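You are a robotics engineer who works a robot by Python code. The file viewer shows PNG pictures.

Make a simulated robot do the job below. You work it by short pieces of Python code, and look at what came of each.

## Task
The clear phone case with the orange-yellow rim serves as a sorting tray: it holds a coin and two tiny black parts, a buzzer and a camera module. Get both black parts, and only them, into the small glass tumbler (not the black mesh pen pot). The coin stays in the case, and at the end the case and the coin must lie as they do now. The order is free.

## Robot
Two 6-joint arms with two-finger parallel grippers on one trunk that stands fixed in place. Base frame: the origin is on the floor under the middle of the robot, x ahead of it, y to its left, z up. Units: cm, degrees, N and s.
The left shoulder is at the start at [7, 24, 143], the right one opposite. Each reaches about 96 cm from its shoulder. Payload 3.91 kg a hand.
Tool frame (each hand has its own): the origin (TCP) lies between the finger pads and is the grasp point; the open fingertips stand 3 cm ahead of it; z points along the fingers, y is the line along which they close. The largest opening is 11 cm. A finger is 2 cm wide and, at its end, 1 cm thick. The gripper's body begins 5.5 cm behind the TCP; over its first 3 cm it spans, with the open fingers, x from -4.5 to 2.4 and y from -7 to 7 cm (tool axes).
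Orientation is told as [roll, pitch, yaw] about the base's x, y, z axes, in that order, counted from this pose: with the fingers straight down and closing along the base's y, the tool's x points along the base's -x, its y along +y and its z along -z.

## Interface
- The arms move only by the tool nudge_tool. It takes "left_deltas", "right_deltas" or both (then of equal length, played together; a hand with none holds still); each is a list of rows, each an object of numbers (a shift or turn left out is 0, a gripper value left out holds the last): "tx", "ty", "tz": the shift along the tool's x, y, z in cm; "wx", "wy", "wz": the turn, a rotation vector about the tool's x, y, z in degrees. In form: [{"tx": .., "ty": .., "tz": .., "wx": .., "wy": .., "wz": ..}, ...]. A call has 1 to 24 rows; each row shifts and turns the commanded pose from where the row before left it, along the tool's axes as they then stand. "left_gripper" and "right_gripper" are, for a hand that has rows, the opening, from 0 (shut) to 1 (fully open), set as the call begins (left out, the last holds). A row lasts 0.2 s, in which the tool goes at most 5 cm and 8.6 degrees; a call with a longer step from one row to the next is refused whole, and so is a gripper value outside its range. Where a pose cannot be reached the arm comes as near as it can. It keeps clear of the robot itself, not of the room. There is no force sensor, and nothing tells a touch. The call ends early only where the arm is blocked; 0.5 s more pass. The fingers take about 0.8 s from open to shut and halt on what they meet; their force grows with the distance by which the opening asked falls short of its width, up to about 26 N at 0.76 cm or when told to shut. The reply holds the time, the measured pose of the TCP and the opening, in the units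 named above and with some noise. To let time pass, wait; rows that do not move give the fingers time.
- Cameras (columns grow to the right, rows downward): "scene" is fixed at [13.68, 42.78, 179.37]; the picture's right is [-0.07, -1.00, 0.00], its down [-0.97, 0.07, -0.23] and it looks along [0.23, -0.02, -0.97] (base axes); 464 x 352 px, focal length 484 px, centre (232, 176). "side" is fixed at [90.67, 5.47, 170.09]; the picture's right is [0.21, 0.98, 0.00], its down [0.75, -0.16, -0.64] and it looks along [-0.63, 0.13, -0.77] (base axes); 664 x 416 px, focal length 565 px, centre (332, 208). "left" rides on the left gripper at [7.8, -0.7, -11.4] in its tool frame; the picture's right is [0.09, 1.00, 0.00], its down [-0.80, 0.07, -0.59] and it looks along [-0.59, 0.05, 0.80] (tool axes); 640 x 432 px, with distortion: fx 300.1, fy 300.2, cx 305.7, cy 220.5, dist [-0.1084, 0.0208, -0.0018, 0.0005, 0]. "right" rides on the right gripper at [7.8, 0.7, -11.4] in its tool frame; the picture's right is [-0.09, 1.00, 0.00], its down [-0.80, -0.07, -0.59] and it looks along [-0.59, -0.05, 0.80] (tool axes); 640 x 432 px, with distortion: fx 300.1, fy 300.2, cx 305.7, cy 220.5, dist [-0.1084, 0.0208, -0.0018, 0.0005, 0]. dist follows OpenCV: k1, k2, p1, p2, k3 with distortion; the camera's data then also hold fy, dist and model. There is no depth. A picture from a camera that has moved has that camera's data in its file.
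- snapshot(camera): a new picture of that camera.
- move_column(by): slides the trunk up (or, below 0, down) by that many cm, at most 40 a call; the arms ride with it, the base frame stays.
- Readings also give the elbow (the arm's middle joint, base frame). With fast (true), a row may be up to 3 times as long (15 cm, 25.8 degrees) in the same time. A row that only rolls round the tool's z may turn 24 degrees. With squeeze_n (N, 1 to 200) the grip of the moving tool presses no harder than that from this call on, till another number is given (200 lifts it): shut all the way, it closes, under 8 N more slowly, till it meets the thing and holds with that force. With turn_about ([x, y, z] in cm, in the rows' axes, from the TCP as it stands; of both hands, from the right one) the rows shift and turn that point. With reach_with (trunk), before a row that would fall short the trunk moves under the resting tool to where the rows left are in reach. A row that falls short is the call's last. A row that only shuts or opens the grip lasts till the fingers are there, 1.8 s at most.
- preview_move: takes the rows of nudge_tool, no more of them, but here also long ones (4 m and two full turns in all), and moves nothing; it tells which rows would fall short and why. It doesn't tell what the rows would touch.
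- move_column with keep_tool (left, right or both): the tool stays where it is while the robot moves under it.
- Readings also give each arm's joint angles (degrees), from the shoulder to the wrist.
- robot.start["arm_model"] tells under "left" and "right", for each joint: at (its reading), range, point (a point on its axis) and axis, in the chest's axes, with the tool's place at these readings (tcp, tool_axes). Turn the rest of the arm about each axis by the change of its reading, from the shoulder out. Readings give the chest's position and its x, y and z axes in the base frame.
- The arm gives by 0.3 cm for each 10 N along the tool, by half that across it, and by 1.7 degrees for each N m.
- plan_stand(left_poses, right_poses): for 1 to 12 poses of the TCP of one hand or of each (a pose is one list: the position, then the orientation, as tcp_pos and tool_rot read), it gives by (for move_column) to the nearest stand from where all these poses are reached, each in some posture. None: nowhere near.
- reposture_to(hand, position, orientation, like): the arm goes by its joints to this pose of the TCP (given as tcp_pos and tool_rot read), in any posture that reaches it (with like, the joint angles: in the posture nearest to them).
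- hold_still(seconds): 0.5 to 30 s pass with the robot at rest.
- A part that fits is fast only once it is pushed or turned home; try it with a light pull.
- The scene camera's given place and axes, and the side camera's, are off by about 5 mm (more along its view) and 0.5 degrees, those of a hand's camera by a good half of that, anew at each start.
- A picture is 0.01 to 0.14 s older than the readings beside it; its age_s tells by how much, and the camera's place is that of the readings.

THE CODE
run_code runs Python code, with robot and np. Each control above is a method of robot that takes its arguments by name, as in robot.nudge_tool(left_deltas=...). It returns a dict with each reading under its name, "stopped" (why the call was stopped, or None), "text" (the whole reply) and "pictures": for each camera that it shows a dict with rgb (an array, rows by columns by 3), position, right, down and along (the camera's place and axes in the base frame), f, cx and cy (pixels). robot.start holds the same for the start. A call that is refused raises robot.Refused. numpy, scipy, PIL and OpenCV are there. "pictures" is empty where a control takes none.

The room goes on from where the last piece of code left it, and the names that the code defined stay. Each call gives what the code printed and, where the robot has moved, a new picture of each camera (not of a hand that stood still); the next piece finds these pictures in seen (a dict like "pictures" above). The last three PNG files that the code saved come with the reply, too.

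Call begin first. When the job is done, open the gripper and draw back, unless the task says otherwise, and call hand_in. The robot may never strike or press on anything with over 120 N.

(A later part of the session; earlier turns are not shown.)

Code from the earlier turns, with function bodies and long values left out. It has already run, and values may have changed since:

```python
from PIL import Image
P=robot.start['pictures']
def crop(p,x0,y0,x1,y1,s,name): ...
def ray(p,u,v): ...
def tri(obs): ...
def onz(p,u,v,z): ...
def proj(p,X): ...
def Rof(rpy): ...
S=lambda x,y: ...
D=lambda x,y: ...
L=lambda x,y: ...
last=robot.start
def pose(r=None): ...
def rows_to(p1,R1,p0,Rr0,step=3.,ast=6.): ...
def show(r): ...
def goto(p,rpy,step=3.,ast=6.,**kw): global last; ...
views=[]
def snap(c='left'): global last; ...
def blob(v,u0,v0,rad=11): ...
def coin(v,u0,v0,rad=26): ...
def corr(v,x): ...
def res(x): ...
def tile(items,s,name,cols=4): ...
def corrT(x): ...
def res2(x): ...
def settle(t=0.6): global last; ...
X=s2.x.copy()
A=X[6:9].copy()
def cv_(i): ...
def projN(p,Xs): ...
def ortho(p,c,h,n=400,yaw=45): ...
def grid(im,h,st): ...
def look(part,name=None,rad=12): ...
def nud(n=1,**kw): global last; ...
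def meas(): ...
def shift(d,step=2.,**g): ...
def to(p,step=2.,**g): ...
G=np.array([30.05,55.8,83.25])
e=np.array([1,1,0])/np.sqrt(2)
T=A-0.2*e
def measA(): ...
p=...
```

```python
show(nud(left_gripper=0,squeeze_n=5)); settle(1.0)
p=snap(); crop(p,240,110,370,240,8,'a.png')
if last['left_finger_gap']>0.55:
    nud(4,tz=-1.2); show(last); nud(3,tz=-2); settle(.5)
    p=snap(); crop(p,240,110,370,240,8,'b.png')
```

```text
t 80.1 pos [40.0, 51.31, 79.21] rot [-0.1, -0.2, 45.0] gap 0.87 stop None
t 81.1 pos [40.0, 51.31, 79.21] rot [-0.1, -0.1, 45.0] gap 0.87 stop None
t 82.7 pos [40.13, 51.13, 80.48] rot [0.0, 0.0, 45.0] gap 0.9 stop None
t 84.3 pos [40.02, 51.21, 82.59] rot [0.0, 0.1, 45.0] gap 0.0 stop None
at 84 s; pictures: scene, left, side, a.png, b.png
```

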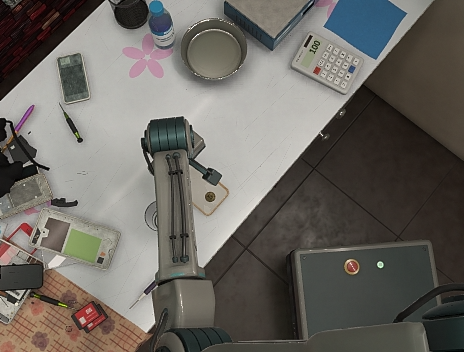

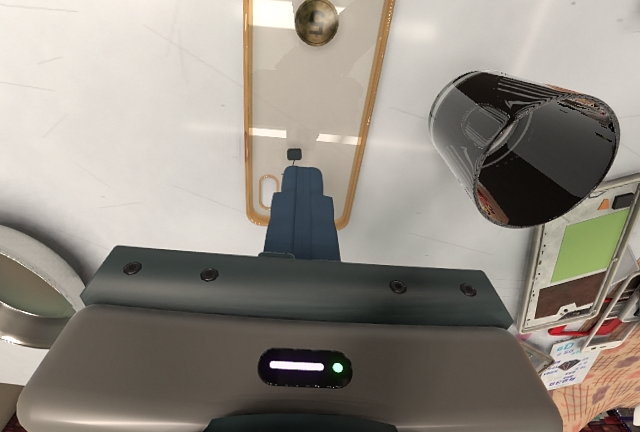

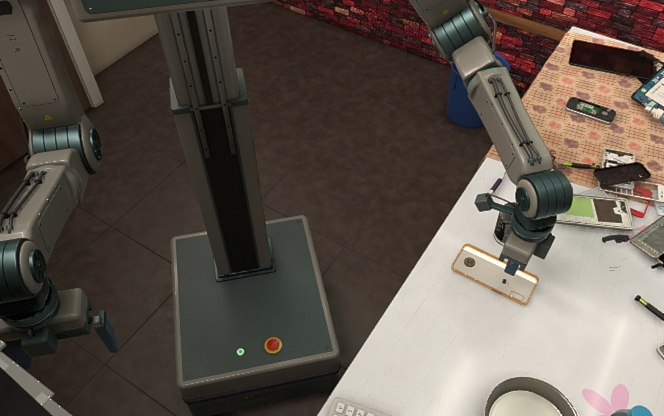

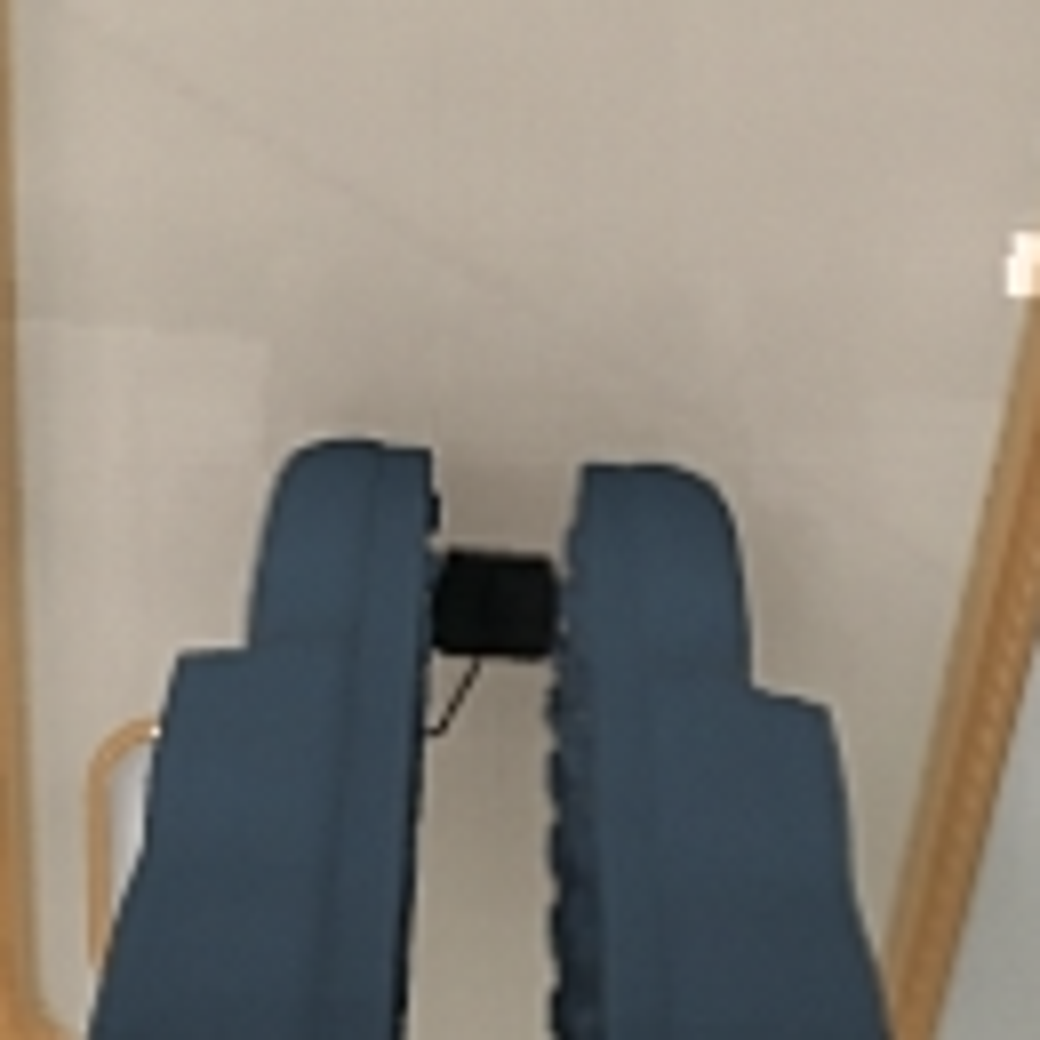

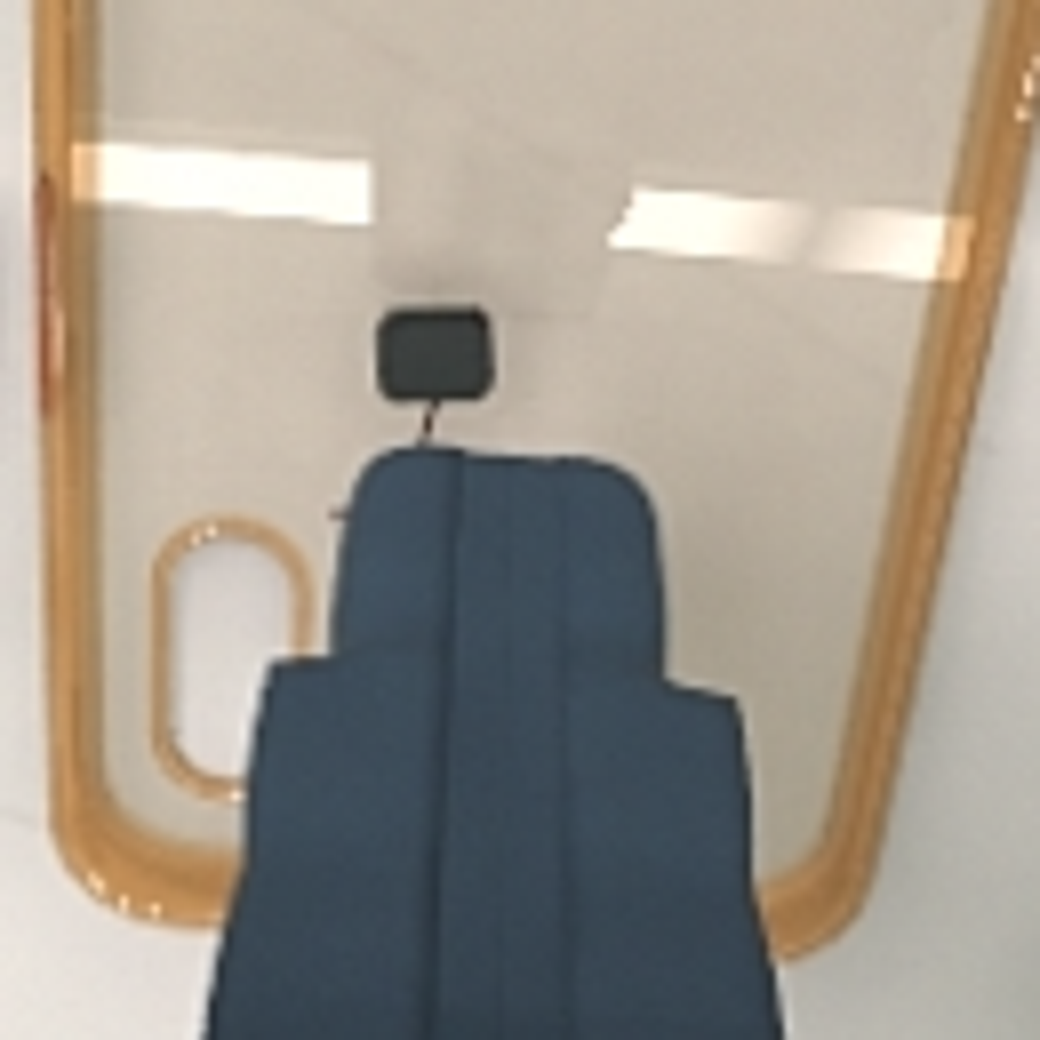

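```python
show(nud(left_gripper=0.19)); settle(.6)
p=snap(); i=len(views)-1; w=cv_(i)
uv=blob(p,294,154,rad=11); A2=onz(w,*uv,A[2]); print(uv,A2, 'coin',onz(w,*coin(p,316,22,rad=32),X[14]),X[12:15])
im1=grid(ortho(w,A2,2,600),2,.5)
to([A2[0]+2.5,A2[1]+2.5,82.5]); p=snap(); i=len(views)-1; w=cv_(i)
uv=blob(p,*proj(w,A2),rad=13); A3=onz(w,*uv,A[2]); print(uv,A3)
Image.fromarray(np.hstack([im1,grid(ortho(w,A3,2,600),2,.5)])).save('a.png')
```

```text
t 85.0 pos [40.0, 51.2, 82.63] rot [-0.1, 0.2, 45.0] gap 2.11 stop None
t 85.6 pos [40.0, 51.21, 82.63] rot [-0.1, 0.2, 45.0] gap 2.11 stop None
(np.float64(293.65405283322923), np.float64(154.0697742084477)) [40.35 50.64 76.21] coin [34.58 45.77 75.99] [34.53 45.85 75.99]
t 87.0 pos [42.92, 53.06, 82.36] rot [-0.1, 0.2, 45.0] gap 2.11 stop None
(np.float64(310.16215822658853), np.float64(102.37651501545959)) [40.3  50.75 76.21]
at 87 s; pictures: scene, left, side, a.png
```

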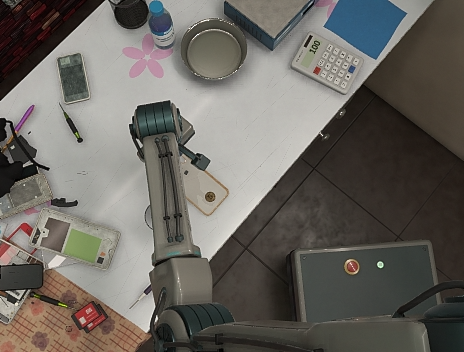

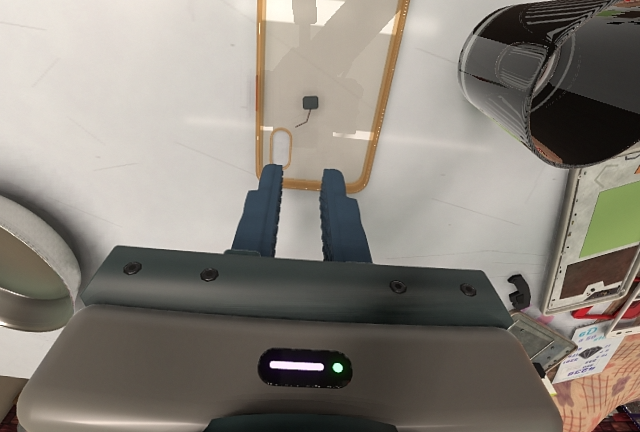

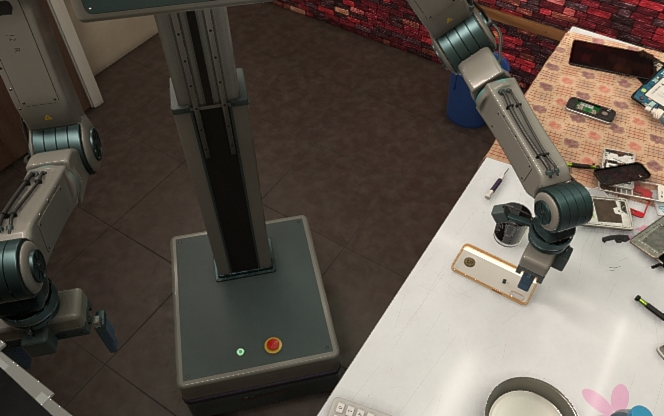

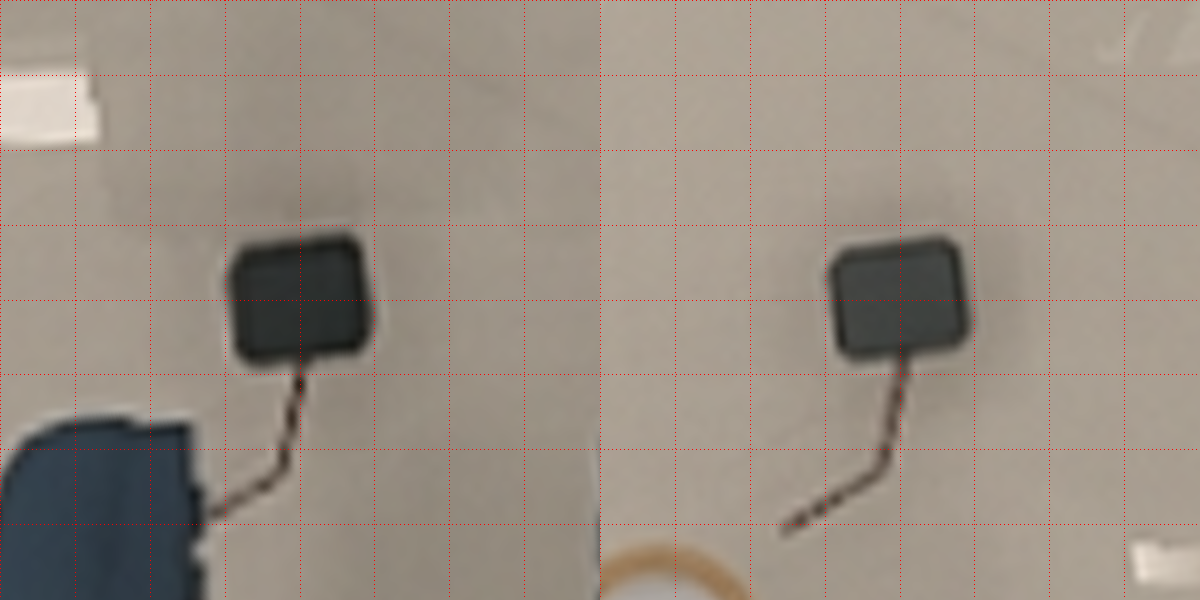

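```python
A=np.array([40.32,50.70,76.21])
nud(2,wz=-8.5); settle(.5); YAW=53.5
e=np.array([np.cos(np.radians(YAW)),np.sin(np.radians(YAW)),0])
T=A-0.15*e
to([T[0],T[1],81.5],left_gripper=0.15); look(A)
to([T[0],T[1],79.8],step=.5); look(A,'a.png')
```

```text
t 88.4 pos [42.88, 53.13, 82.39] rot [0.1, 0.0, 53.7] gap 2.11 stop None
t 90.4 pos [40.27, 50.53, 81.38] rot [0.2, 0.2, 53.5] gap 1.72 stop None
uv [303.73 167.21] world [40.25 50.83 76.21] in tool [-0.24  0.18  5.17]
t 92.2 pos [40.16, 50.58, 80.01] rot [0.2, 0.2, 53.5] gap 1.72 stop None
uv [300.73 178.08] world [40.23 50.77 76.21] in tool [-0.21  0.05  3.8 ]
at 92 s; pictures: scene, left, side, a.png
```

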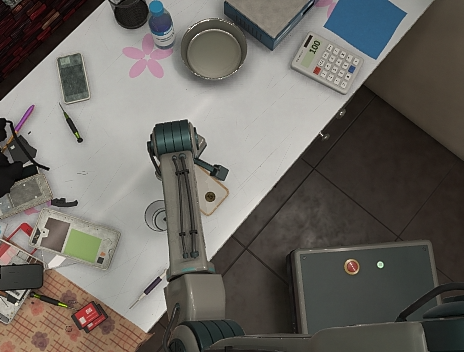

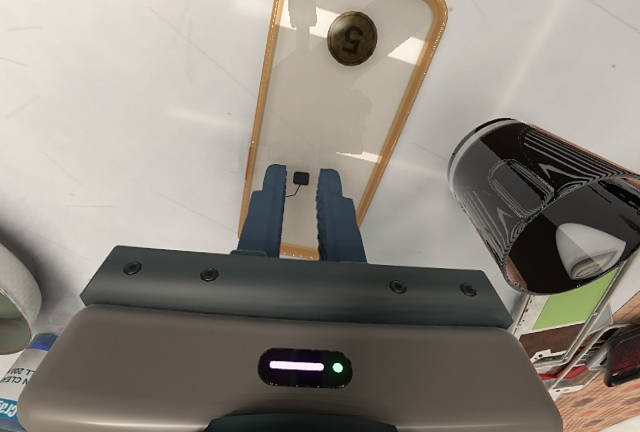

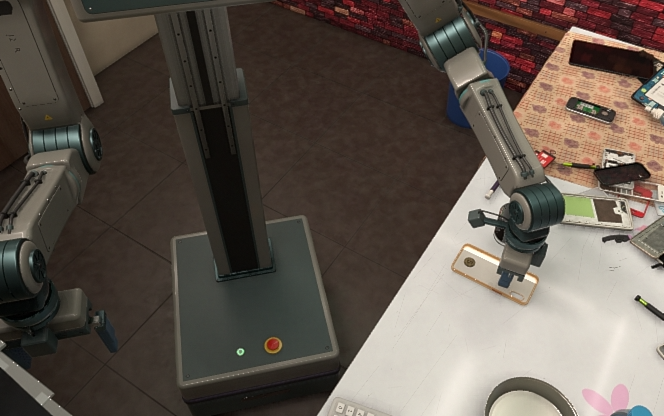

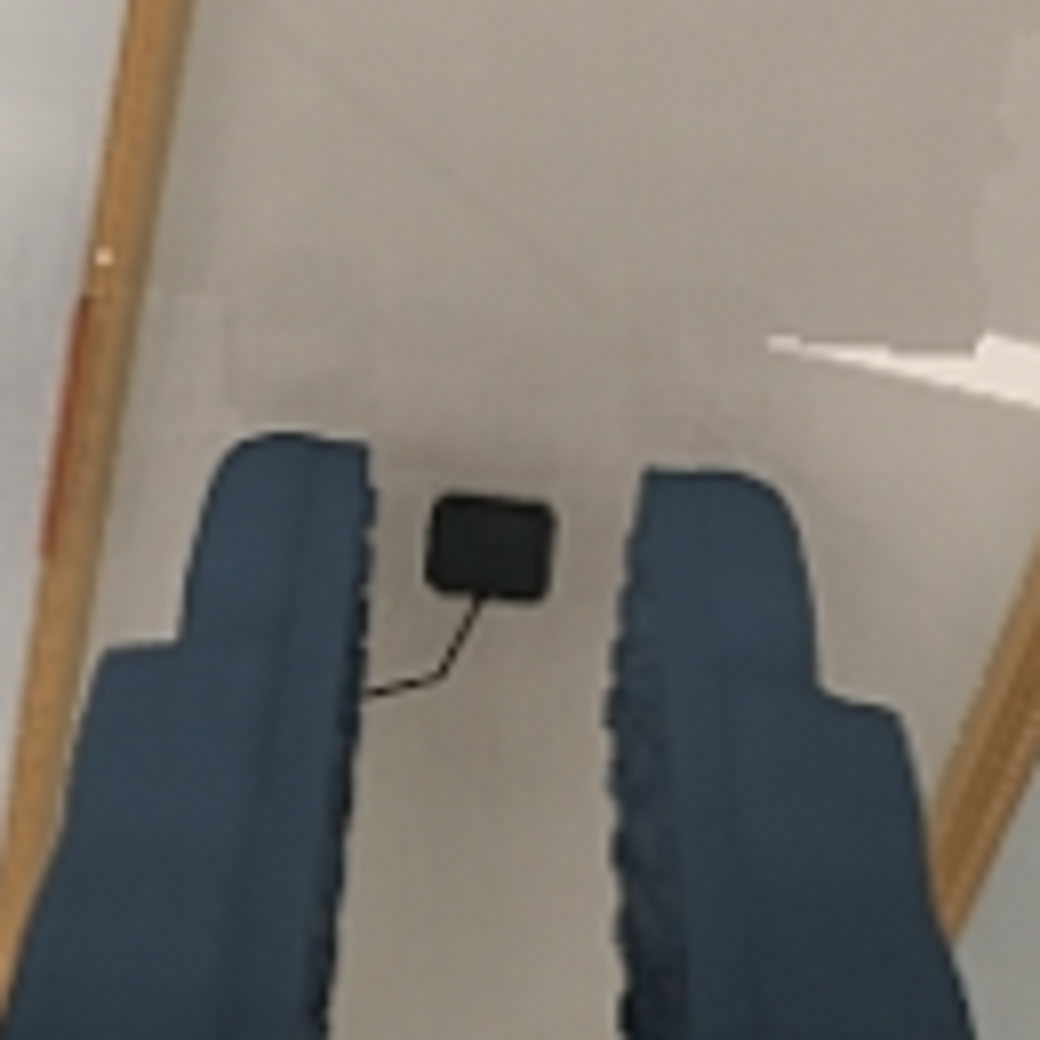

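```python
def measA():
    p=snap(); a=np.array(blob(p,301,183,rad=11)); c=np.array(coin(p,353,40,rad=34)); print('   A',a,'coin',c,'d',np.linalg.norm(a-c).round(2)); return p,a
nud(2,tz=.45); settle(.5); measA()
for i in range(5):
    nud(tz=.09); settle(.5); p,a=measA()
crop(p,240,110,370,240,8,'a.png')
```

```text
t 93.5 pos [40.22, 50.56, 79.42] rot [0.2, 0.2, 53.5] gap 1.72 stop None
   A [300.34 182.36] coin [352.64  40.15] d 151.52
t 94.8 pos [40.16, 50.67, 79.36] rot [0.2, 0.2, 53.5] gap 1.72 stop None
   A [300.66 182.65] coin [353.46  39.21] d 152.85
t 95.6 pos [40.19, 50.72, 79.36] rot [0.2, 0.3, 53.5] gap 1.72 stop None
   A [299.4  183.27] coin [352.47  38.63] d 154.07
t 96.7 pos [40.27, 50.7, 79.18] rot [0.2, 0.2, 53.5] gap 1.72 stop None
   A [299.03 184.01] coin [352.44  38.9 ] d 154.62
t 97.6 pos [40.27, 50.69, 79.18] rot [0.1, 0.0, 53.5] gap 1.7 stop None
   A [299.03 184.04] coin [352.6   38.94] d 154.67
t 98.7 pos [40.27, 50.7, 79.17] rot [0.1, 0.2, 53.5] gap 1.7 stop None
   A [299.   184.04] coin [352.57  38.98] d 154.64
at 99 s; pictures: scene, left, side, a.png
```

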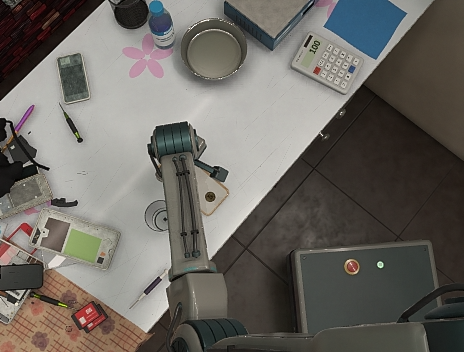

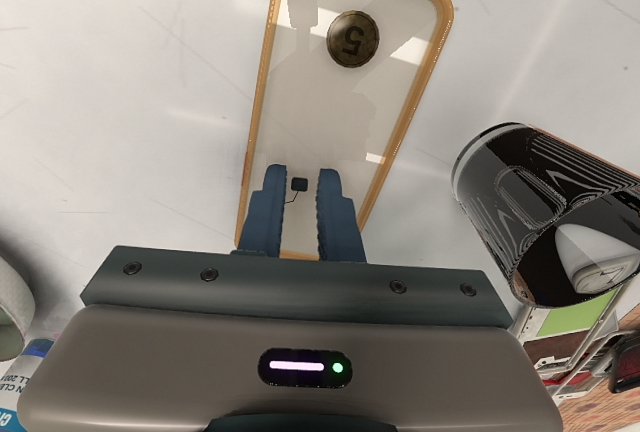

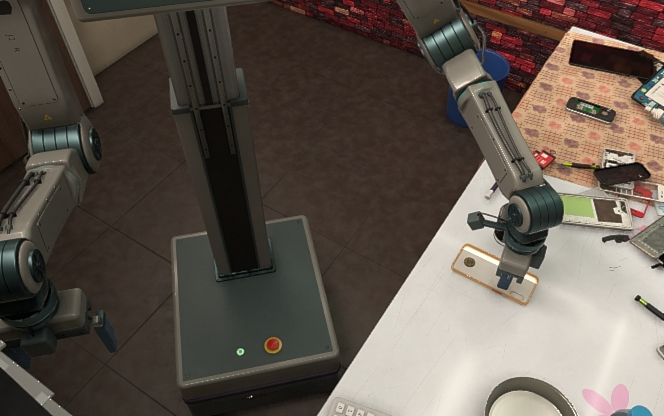

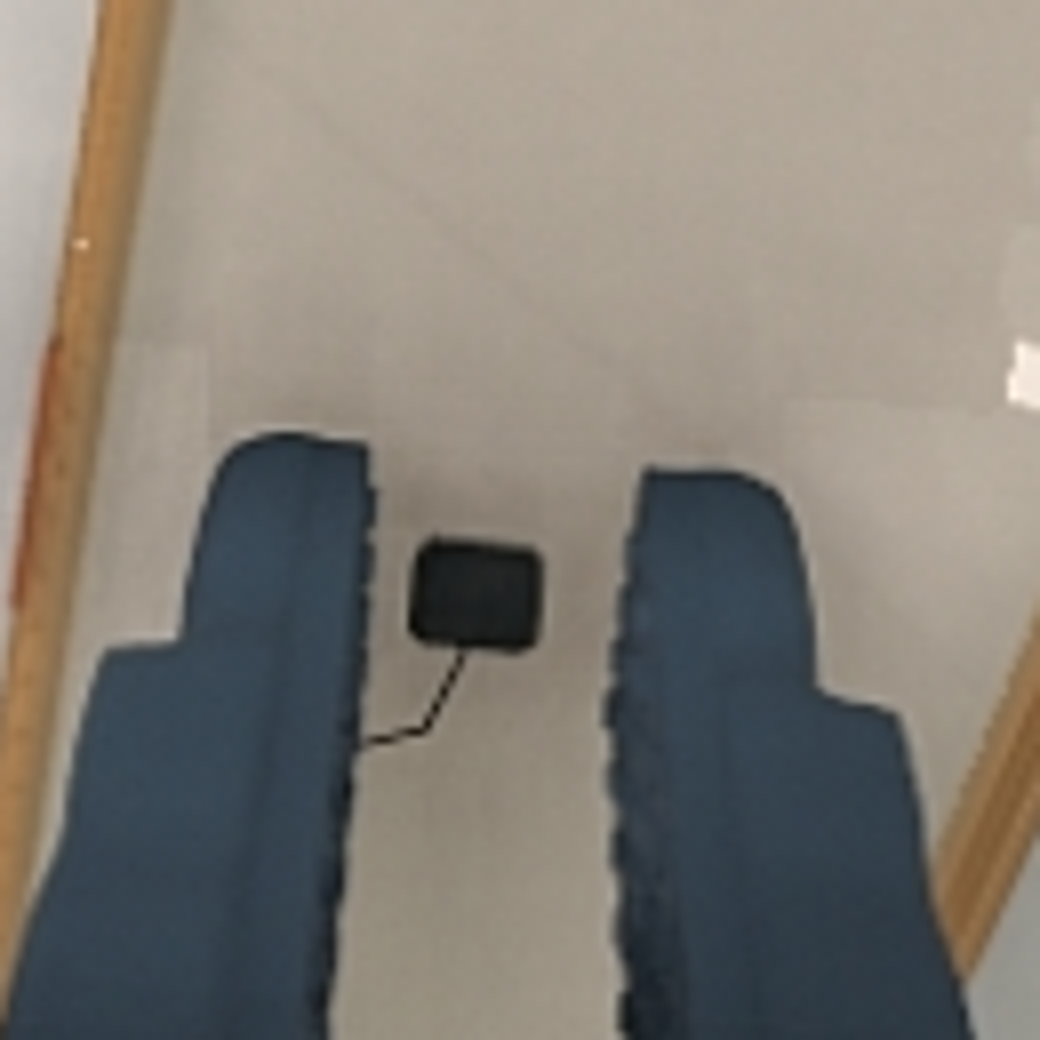

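```python
nud(tz=-.07); settle(.5); measA()
show(nud(left_gripper=0,squeeze_n=2)); settle(1.0); settle(1.0)
p,a=measA(); crop(p,240,110,370,240,8,'a.png')
```

```text
t 99.6 pos [40.28, 50.7, 79.18] rot [0.2, 0.3, 53.5] gap 1.7 stop None
   A [298.97 183.98] coin [352.32  40.37] d 153.2
t 101.0 pos [40.29, 50.73, 79.18] rot [0.1, 0.0, 53.4] gap 0.88 stop None
t 102.0 pos [40.3, 50.71, 79.18] rot [0.1, -0.1, 53.4] gap 0.84 stop None
t 103.0 pos [40.3, 50.71, 79.18] rot [0.1, -0.1, 53.4] gap 0.84 stop None
   A [301.36 184.38] coin [353.07  38.13] d 155.13
at 103 s; pictures: scene, left, side, a.png
```

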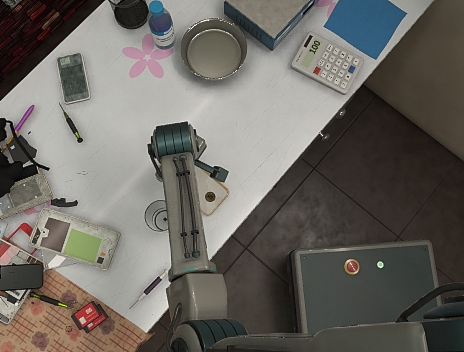

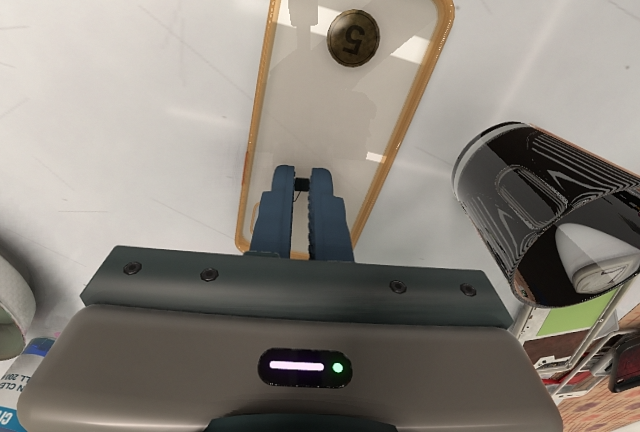

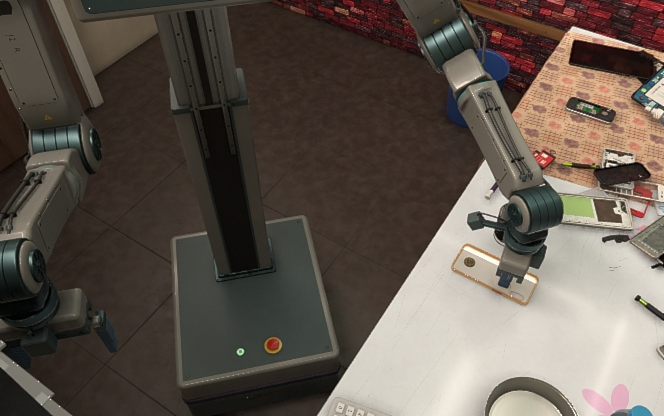

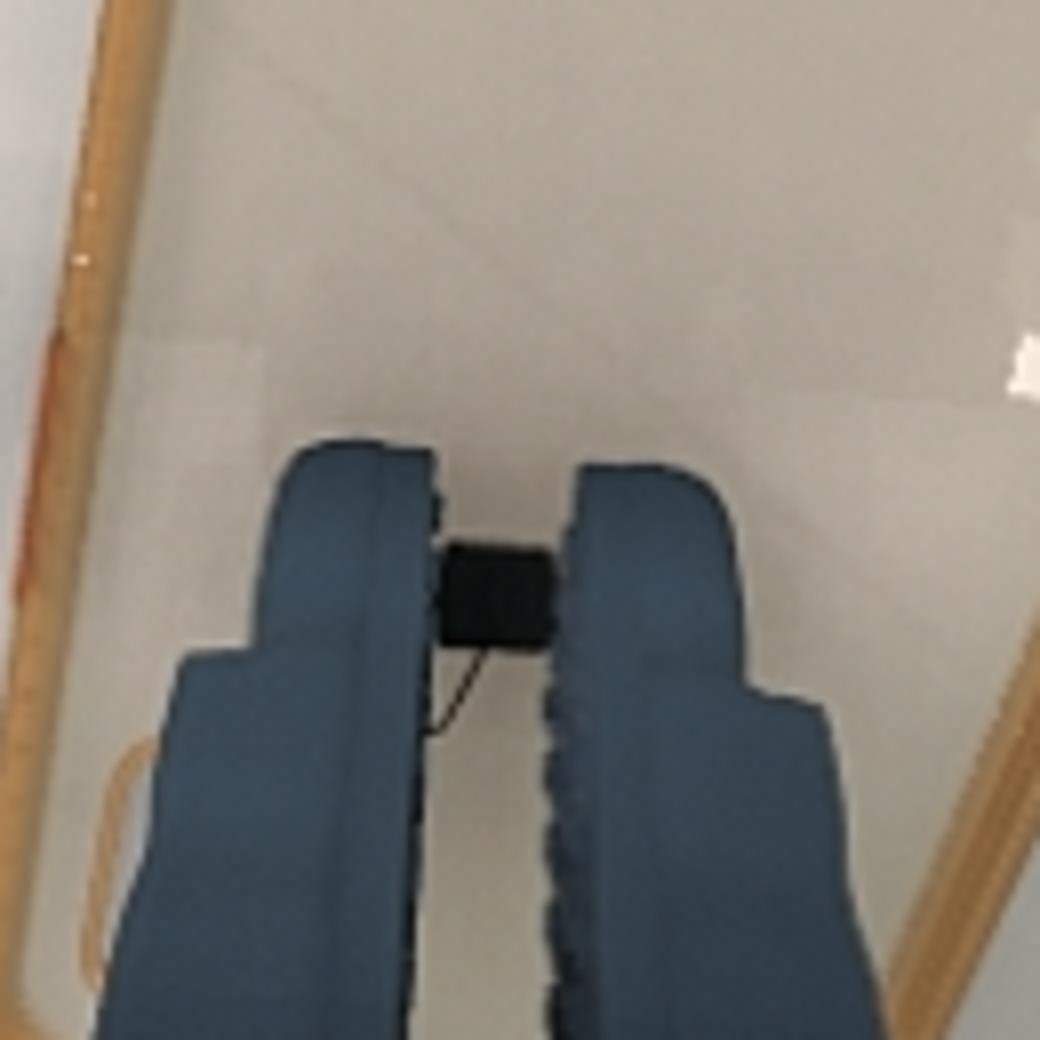

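```python
ims=[]
def strip(p): ims.append(np.asarray(Image.fromarray(np.asarray(p['rgb']).astype(np.uint8)).crop((277,160,327,215)).resize((400,440),Image.BICUBIC)))
strip(p)
nud(5,tz=-.6); show(last); strip(snap())
settle(1.5); strip(snap())
settle(3); strip(snap())
a=np.hstack(ims).astype(float); Image.fromarray((255*(a/255)**.6).astype(np.uint8)).save('a.png')
```

```text
t 104.3 pos [40.17, 50.58, 79.59] rot [0.1, 0.1, 53.4] gap 0.84 stop None
t 105.8 pos [40.14, 50.59, 79.62] rot [0.1, 0.1, 53.4] gap 0.84 stop None
t 108.8 pos [40.14, 50.59, 79.62] rot [0.1, 0.1, 53.4] gap 0.84 stop None
at 109 s; pictures: scene, left, side, a.png
```

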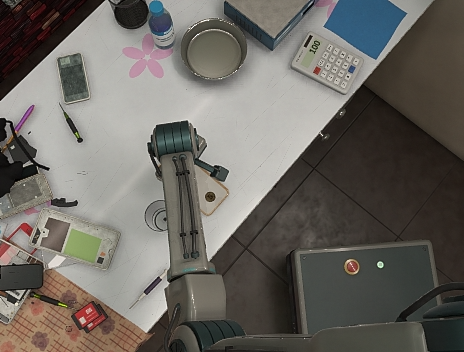

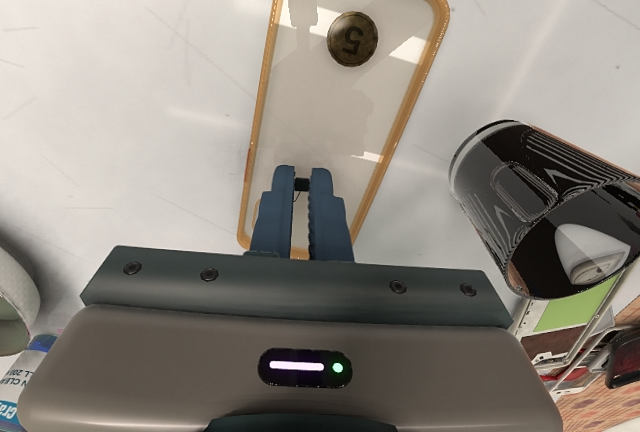

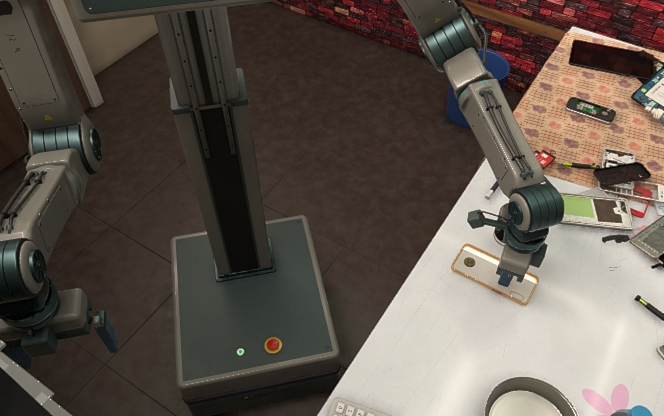

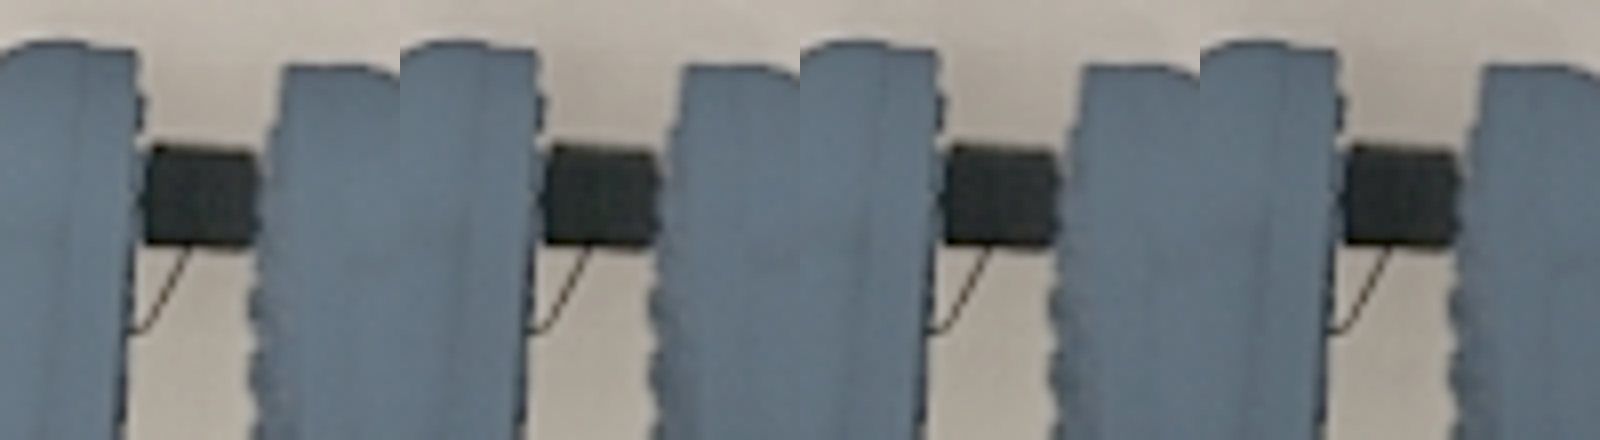

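```python
ims=[]
shift([0,0,8.6],step=1.0); show(last); strip(snap())
assert last['left_finger_gap']>0.7
to([G[0],G[1],88.2],step=1.0); p=snap(); strip(p)
crop(p,200,40,420,260,5,'b.png')
a=np.hstack(ims).astype(float); Image.fromarray((255*(a/255)**.6).astype(np.uint8)).save('a.png')
```

```text
t 111.1 pos [40.28, 50.67, 88.3] rot [0.1, 0.1, 53.4] gap 0.84 stop None
t 114.5 pos [29.96, 55.73, 88.21] rot [0.1, 0.1, 53.4] gap 0.84 stop None
at 114 s; pictures: scene, left, side, b.png, a.png
```

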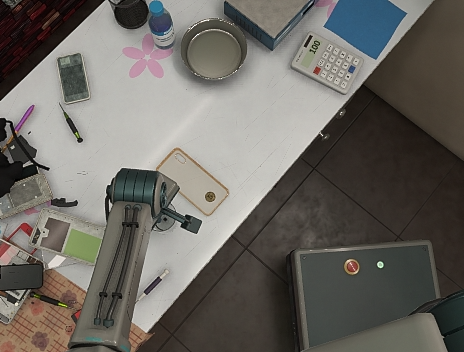

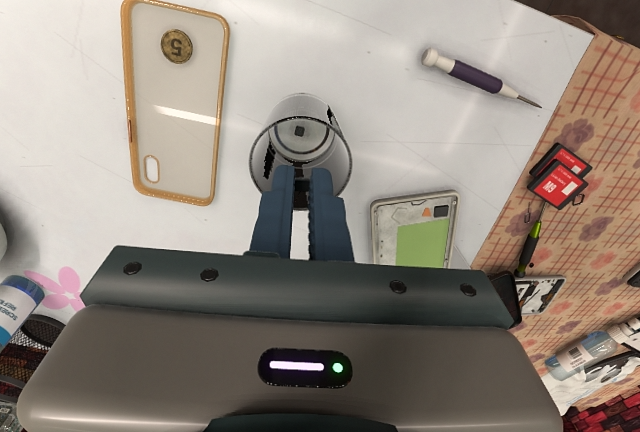

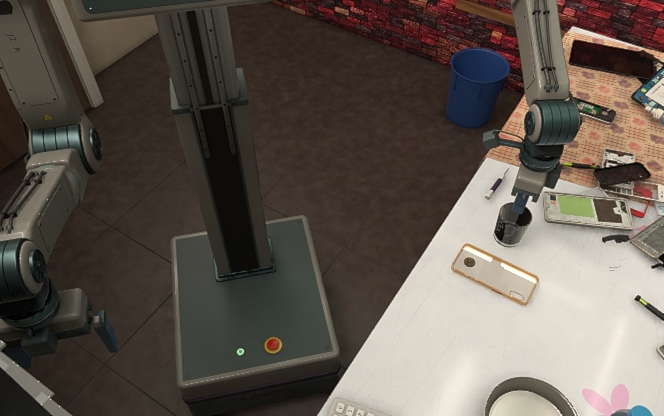

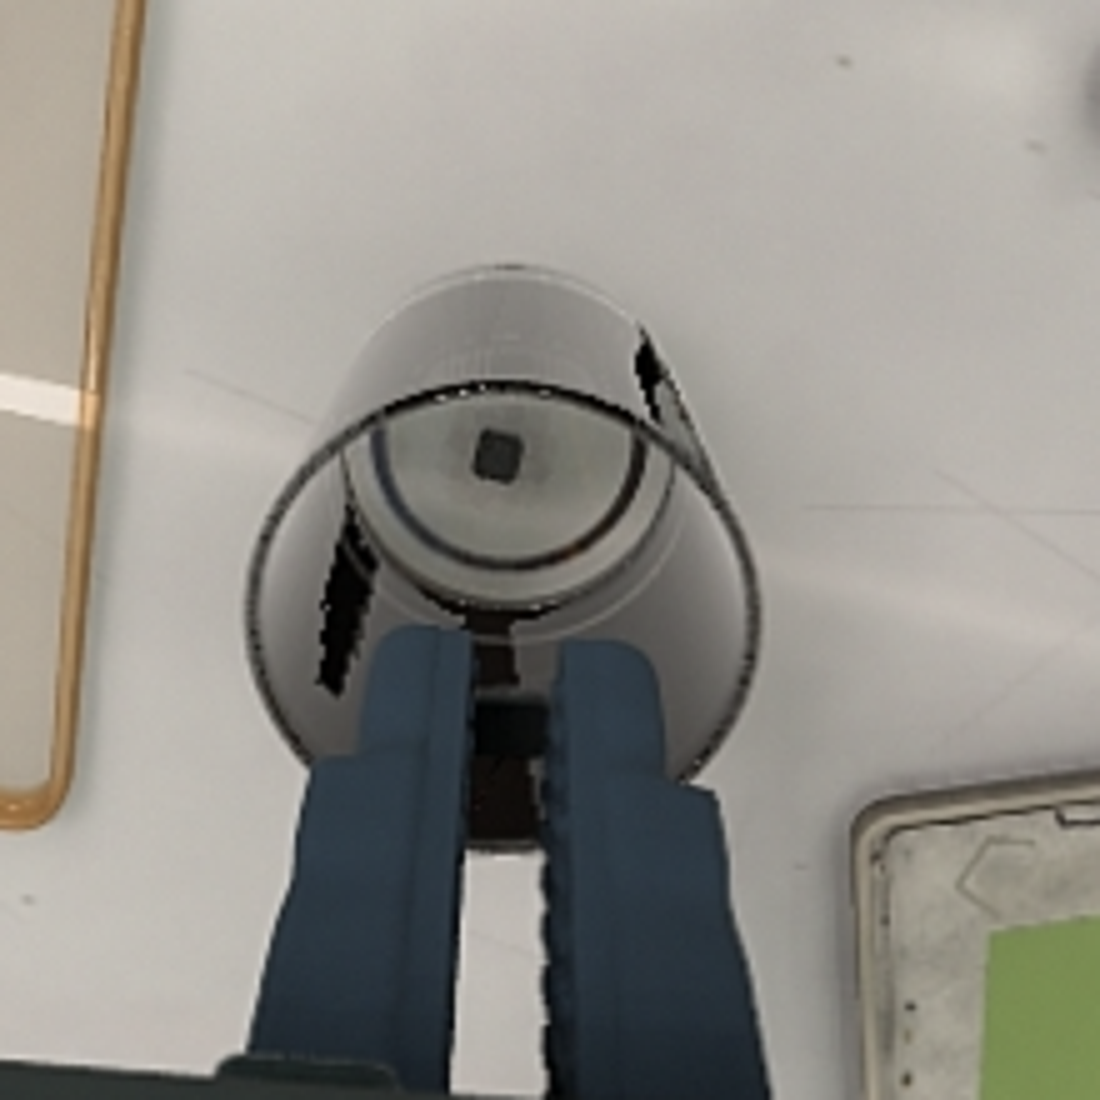

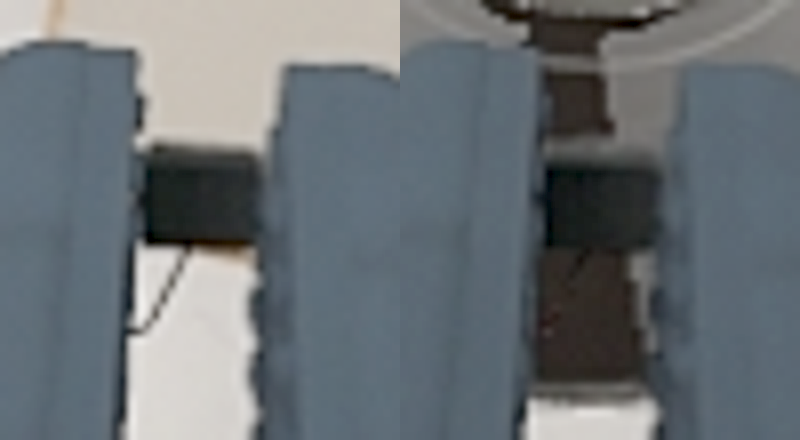

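```python
k=[i for i,v in enumerate(views) if np.linalg.norm(v['tcp']-[33.23,59.15,89.52])<.05][0]
M,err=tri([(cv_(k),*blob(views[k],303,65,rad=9)),(cv_(len(views)-1),*blob(views[-1],299,131,rad=8))]); print(M,err)
to([G[0],G[1],83.2],step=.8)
zt=max(80.6,M[2]+.2+3.03+.5); print(zt)
to([G[0],G[1],zt],step=.5)
p=snap(); crop(p,200,80,420,300,5,'a.png')
```

```text
[30.12 55.65 76.83] [0.04, 0.04]
t 116.9 pos [30.14, 56.13, 83.22] rot [0.1, 0.1, 53.4] gap 0.84 stop None
80.6
t 119.0 pos [29.89, 55.83, 80.48] rot [0.1, 0.1, 53.4] gap 0.84 stop None
at 119 s; pictures: scene, left, side, a.png
```

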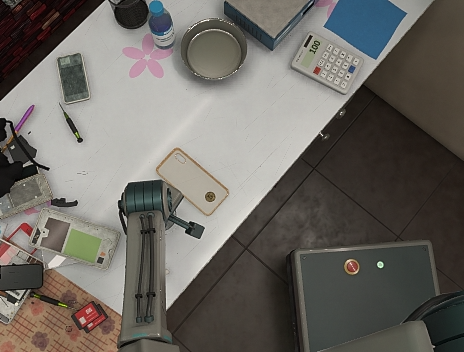

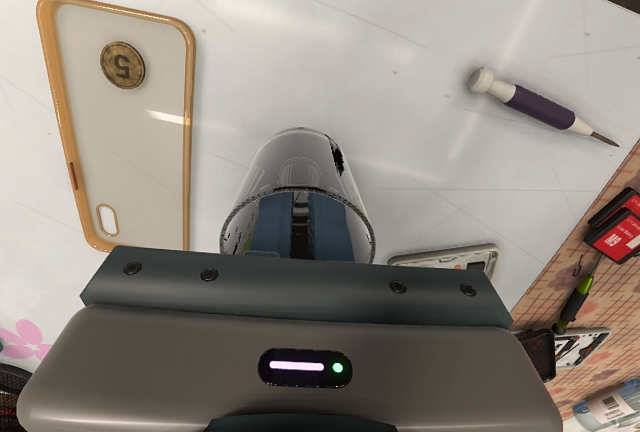

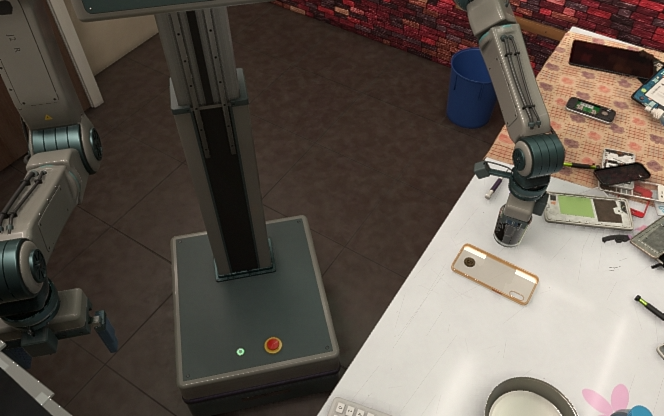

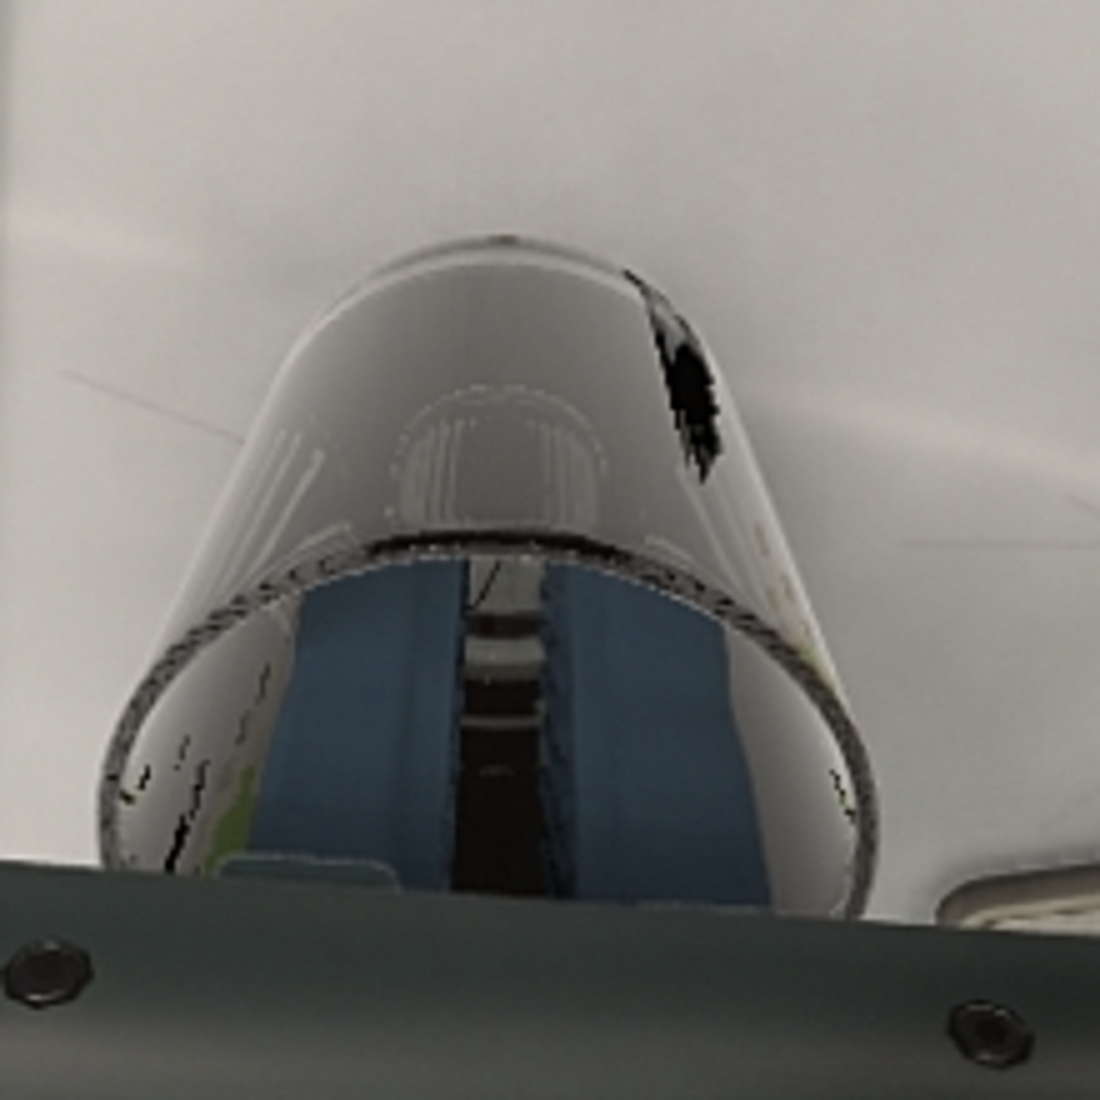

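```python
show(nud(left_gripper=0.12)); settle(1.0)
assert last['left_finger_gap']>1.1
shift([0,0,4],step=.8); show(last); shift([0,0,5.2],step=1.5); settle(.5)
to(np.array([G[0],G[1],89.5])+5*e,step=2)
p=snap(); crop(p,240,0,380,140,8,'b.png')
```

```text
t 119.8 pos [29.78, 55.71, 80.45] rot [0.0, 0.2, 53.5] gap 1.28 stop None
t 120.8 pos [29.84, 55.88, 80.46] rot [0.0, 0.2, 53.5] gap 1.28 stop None
t 122.3 pos [29.95, 55.76, 84.3] rot [0.0, 0.1, 53.5] gap 1.28 stop None
t 124.1 pos [29.99, 55.63, 89.79] rot [0.0, 0.2, 53.5] gap 1.28 stop None
t 125.6 pos [32.88, 59.77, 89.38] rot [0.0, 0.2, 53.5] gap 1.28 stop None
at 126 s; pictures: scene, left, side, b.png
```

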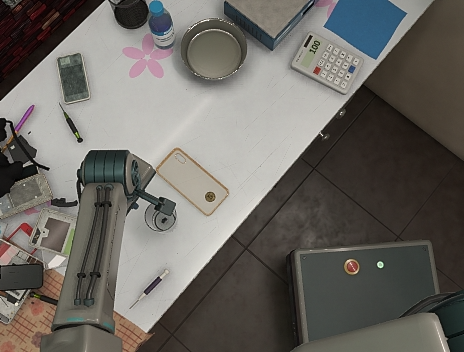

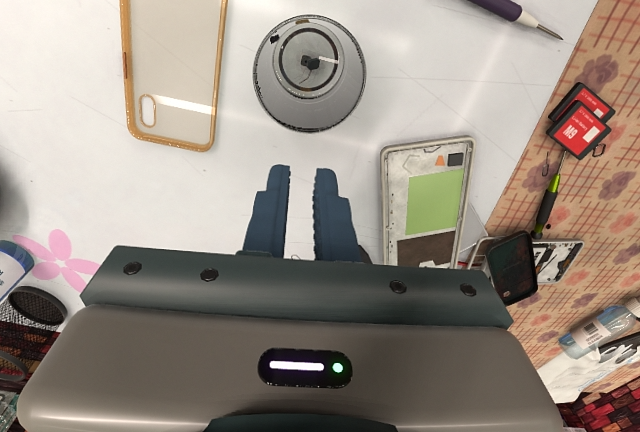

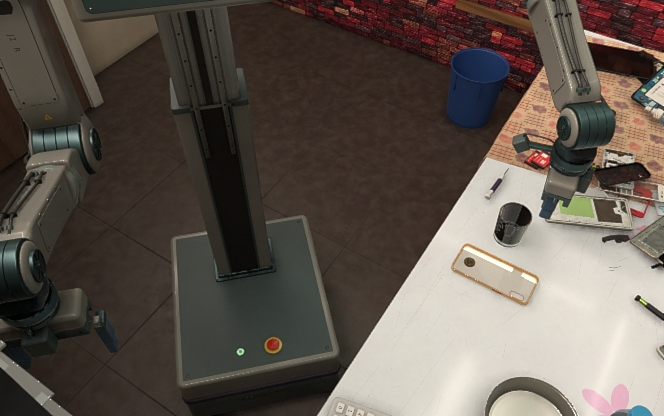

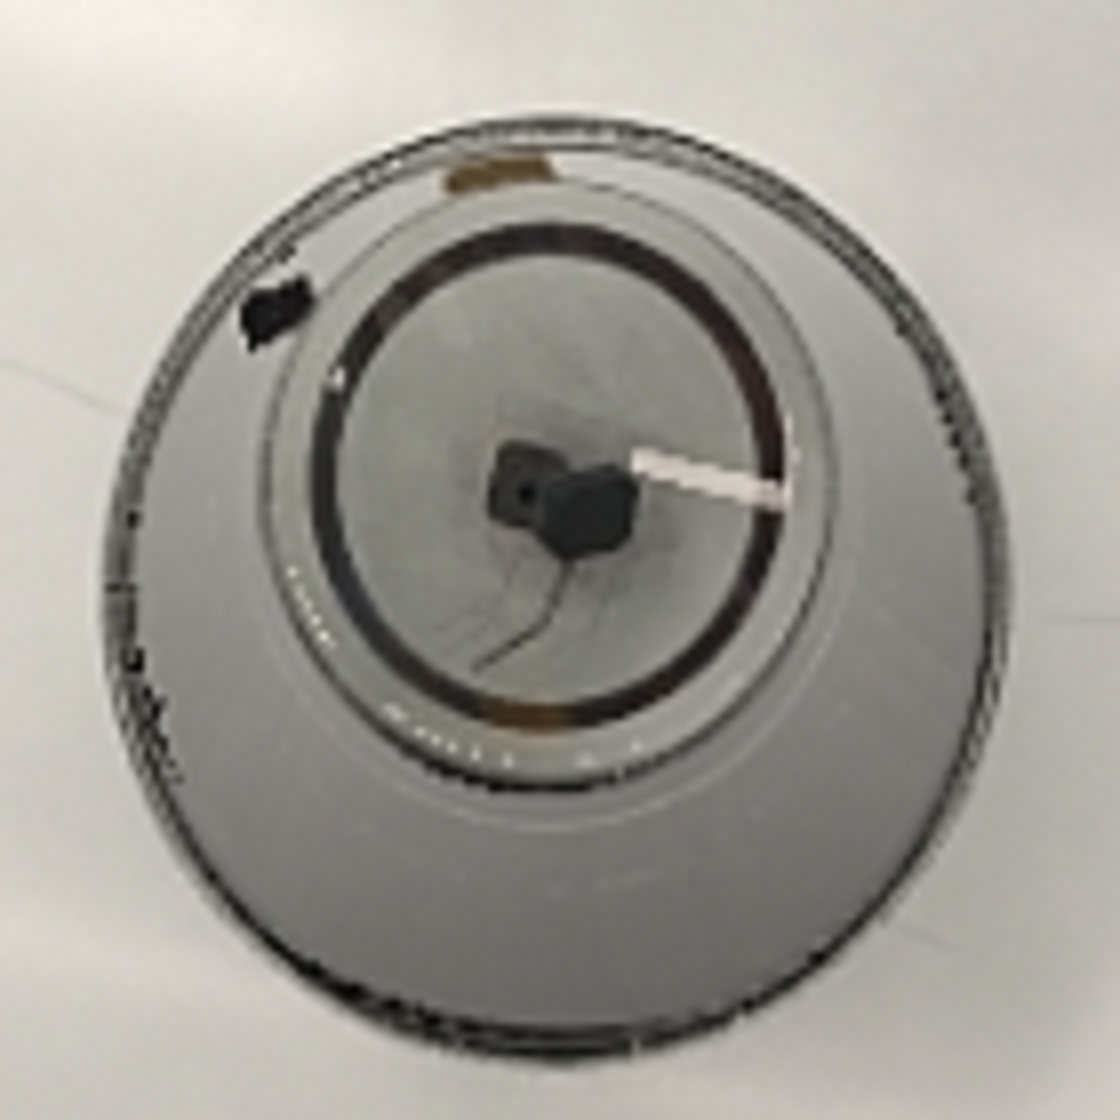

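```python
shift([0,0,10],step=2.5); settle(.5)
goto([46.4,54.8,107.4],[0,0,0],left_gripper=1.0,squeeze_n=200); settle(2)
sc=snap('scene'); sd=snap('side')
def cr(p,b,s): return np.asarray(Image.fromarray(np.asarray(p['rgb']).astype(np.uint8)).crop(b).resize(((b[2]-b[0])*s,(b[3]-b[1])*s),Image.BICUBIC))
b1=(130,135,250,245);b2=(435,195,555,315)
Image.fromarray(np.vstack([np.hstack([cr(P['scene'],b1,6),cr(sc,b1,6)]),np.hstack([cr(P['side'],b2,6),cr(sd,b2,6)])])).save('a.png')
for n,a,b,uv in (('scene',P['scene'],sc,(210,197)),('side',P['side'],sd,(469,262))):
    print(n,'coin px',np.array(blob(a,*uv,rad=8)),np.array(blob(b,*uv,rad=8)))
```

```text
t 127.6 pos [33.4, 59.89, 96.69] rot [0.1, 0.0, 53.5] gap 1.28 stop None
t 130.1 pos [46.27, 54.63, 107.17] rot [-0.1, 0.3, -0.1] gap 10.99 stop None
t 132.1 pos [46.28, 54.63, 107.2] rot [-0.1, 0.3, 0.0] gap 10.99 stop None
scene coin px [209.64 196.39] [209.72 196.39]
side coin px [469.15 261.9 ] [469.08 261.87]
at 132 s; pictures: scene, left, side, a.png
```

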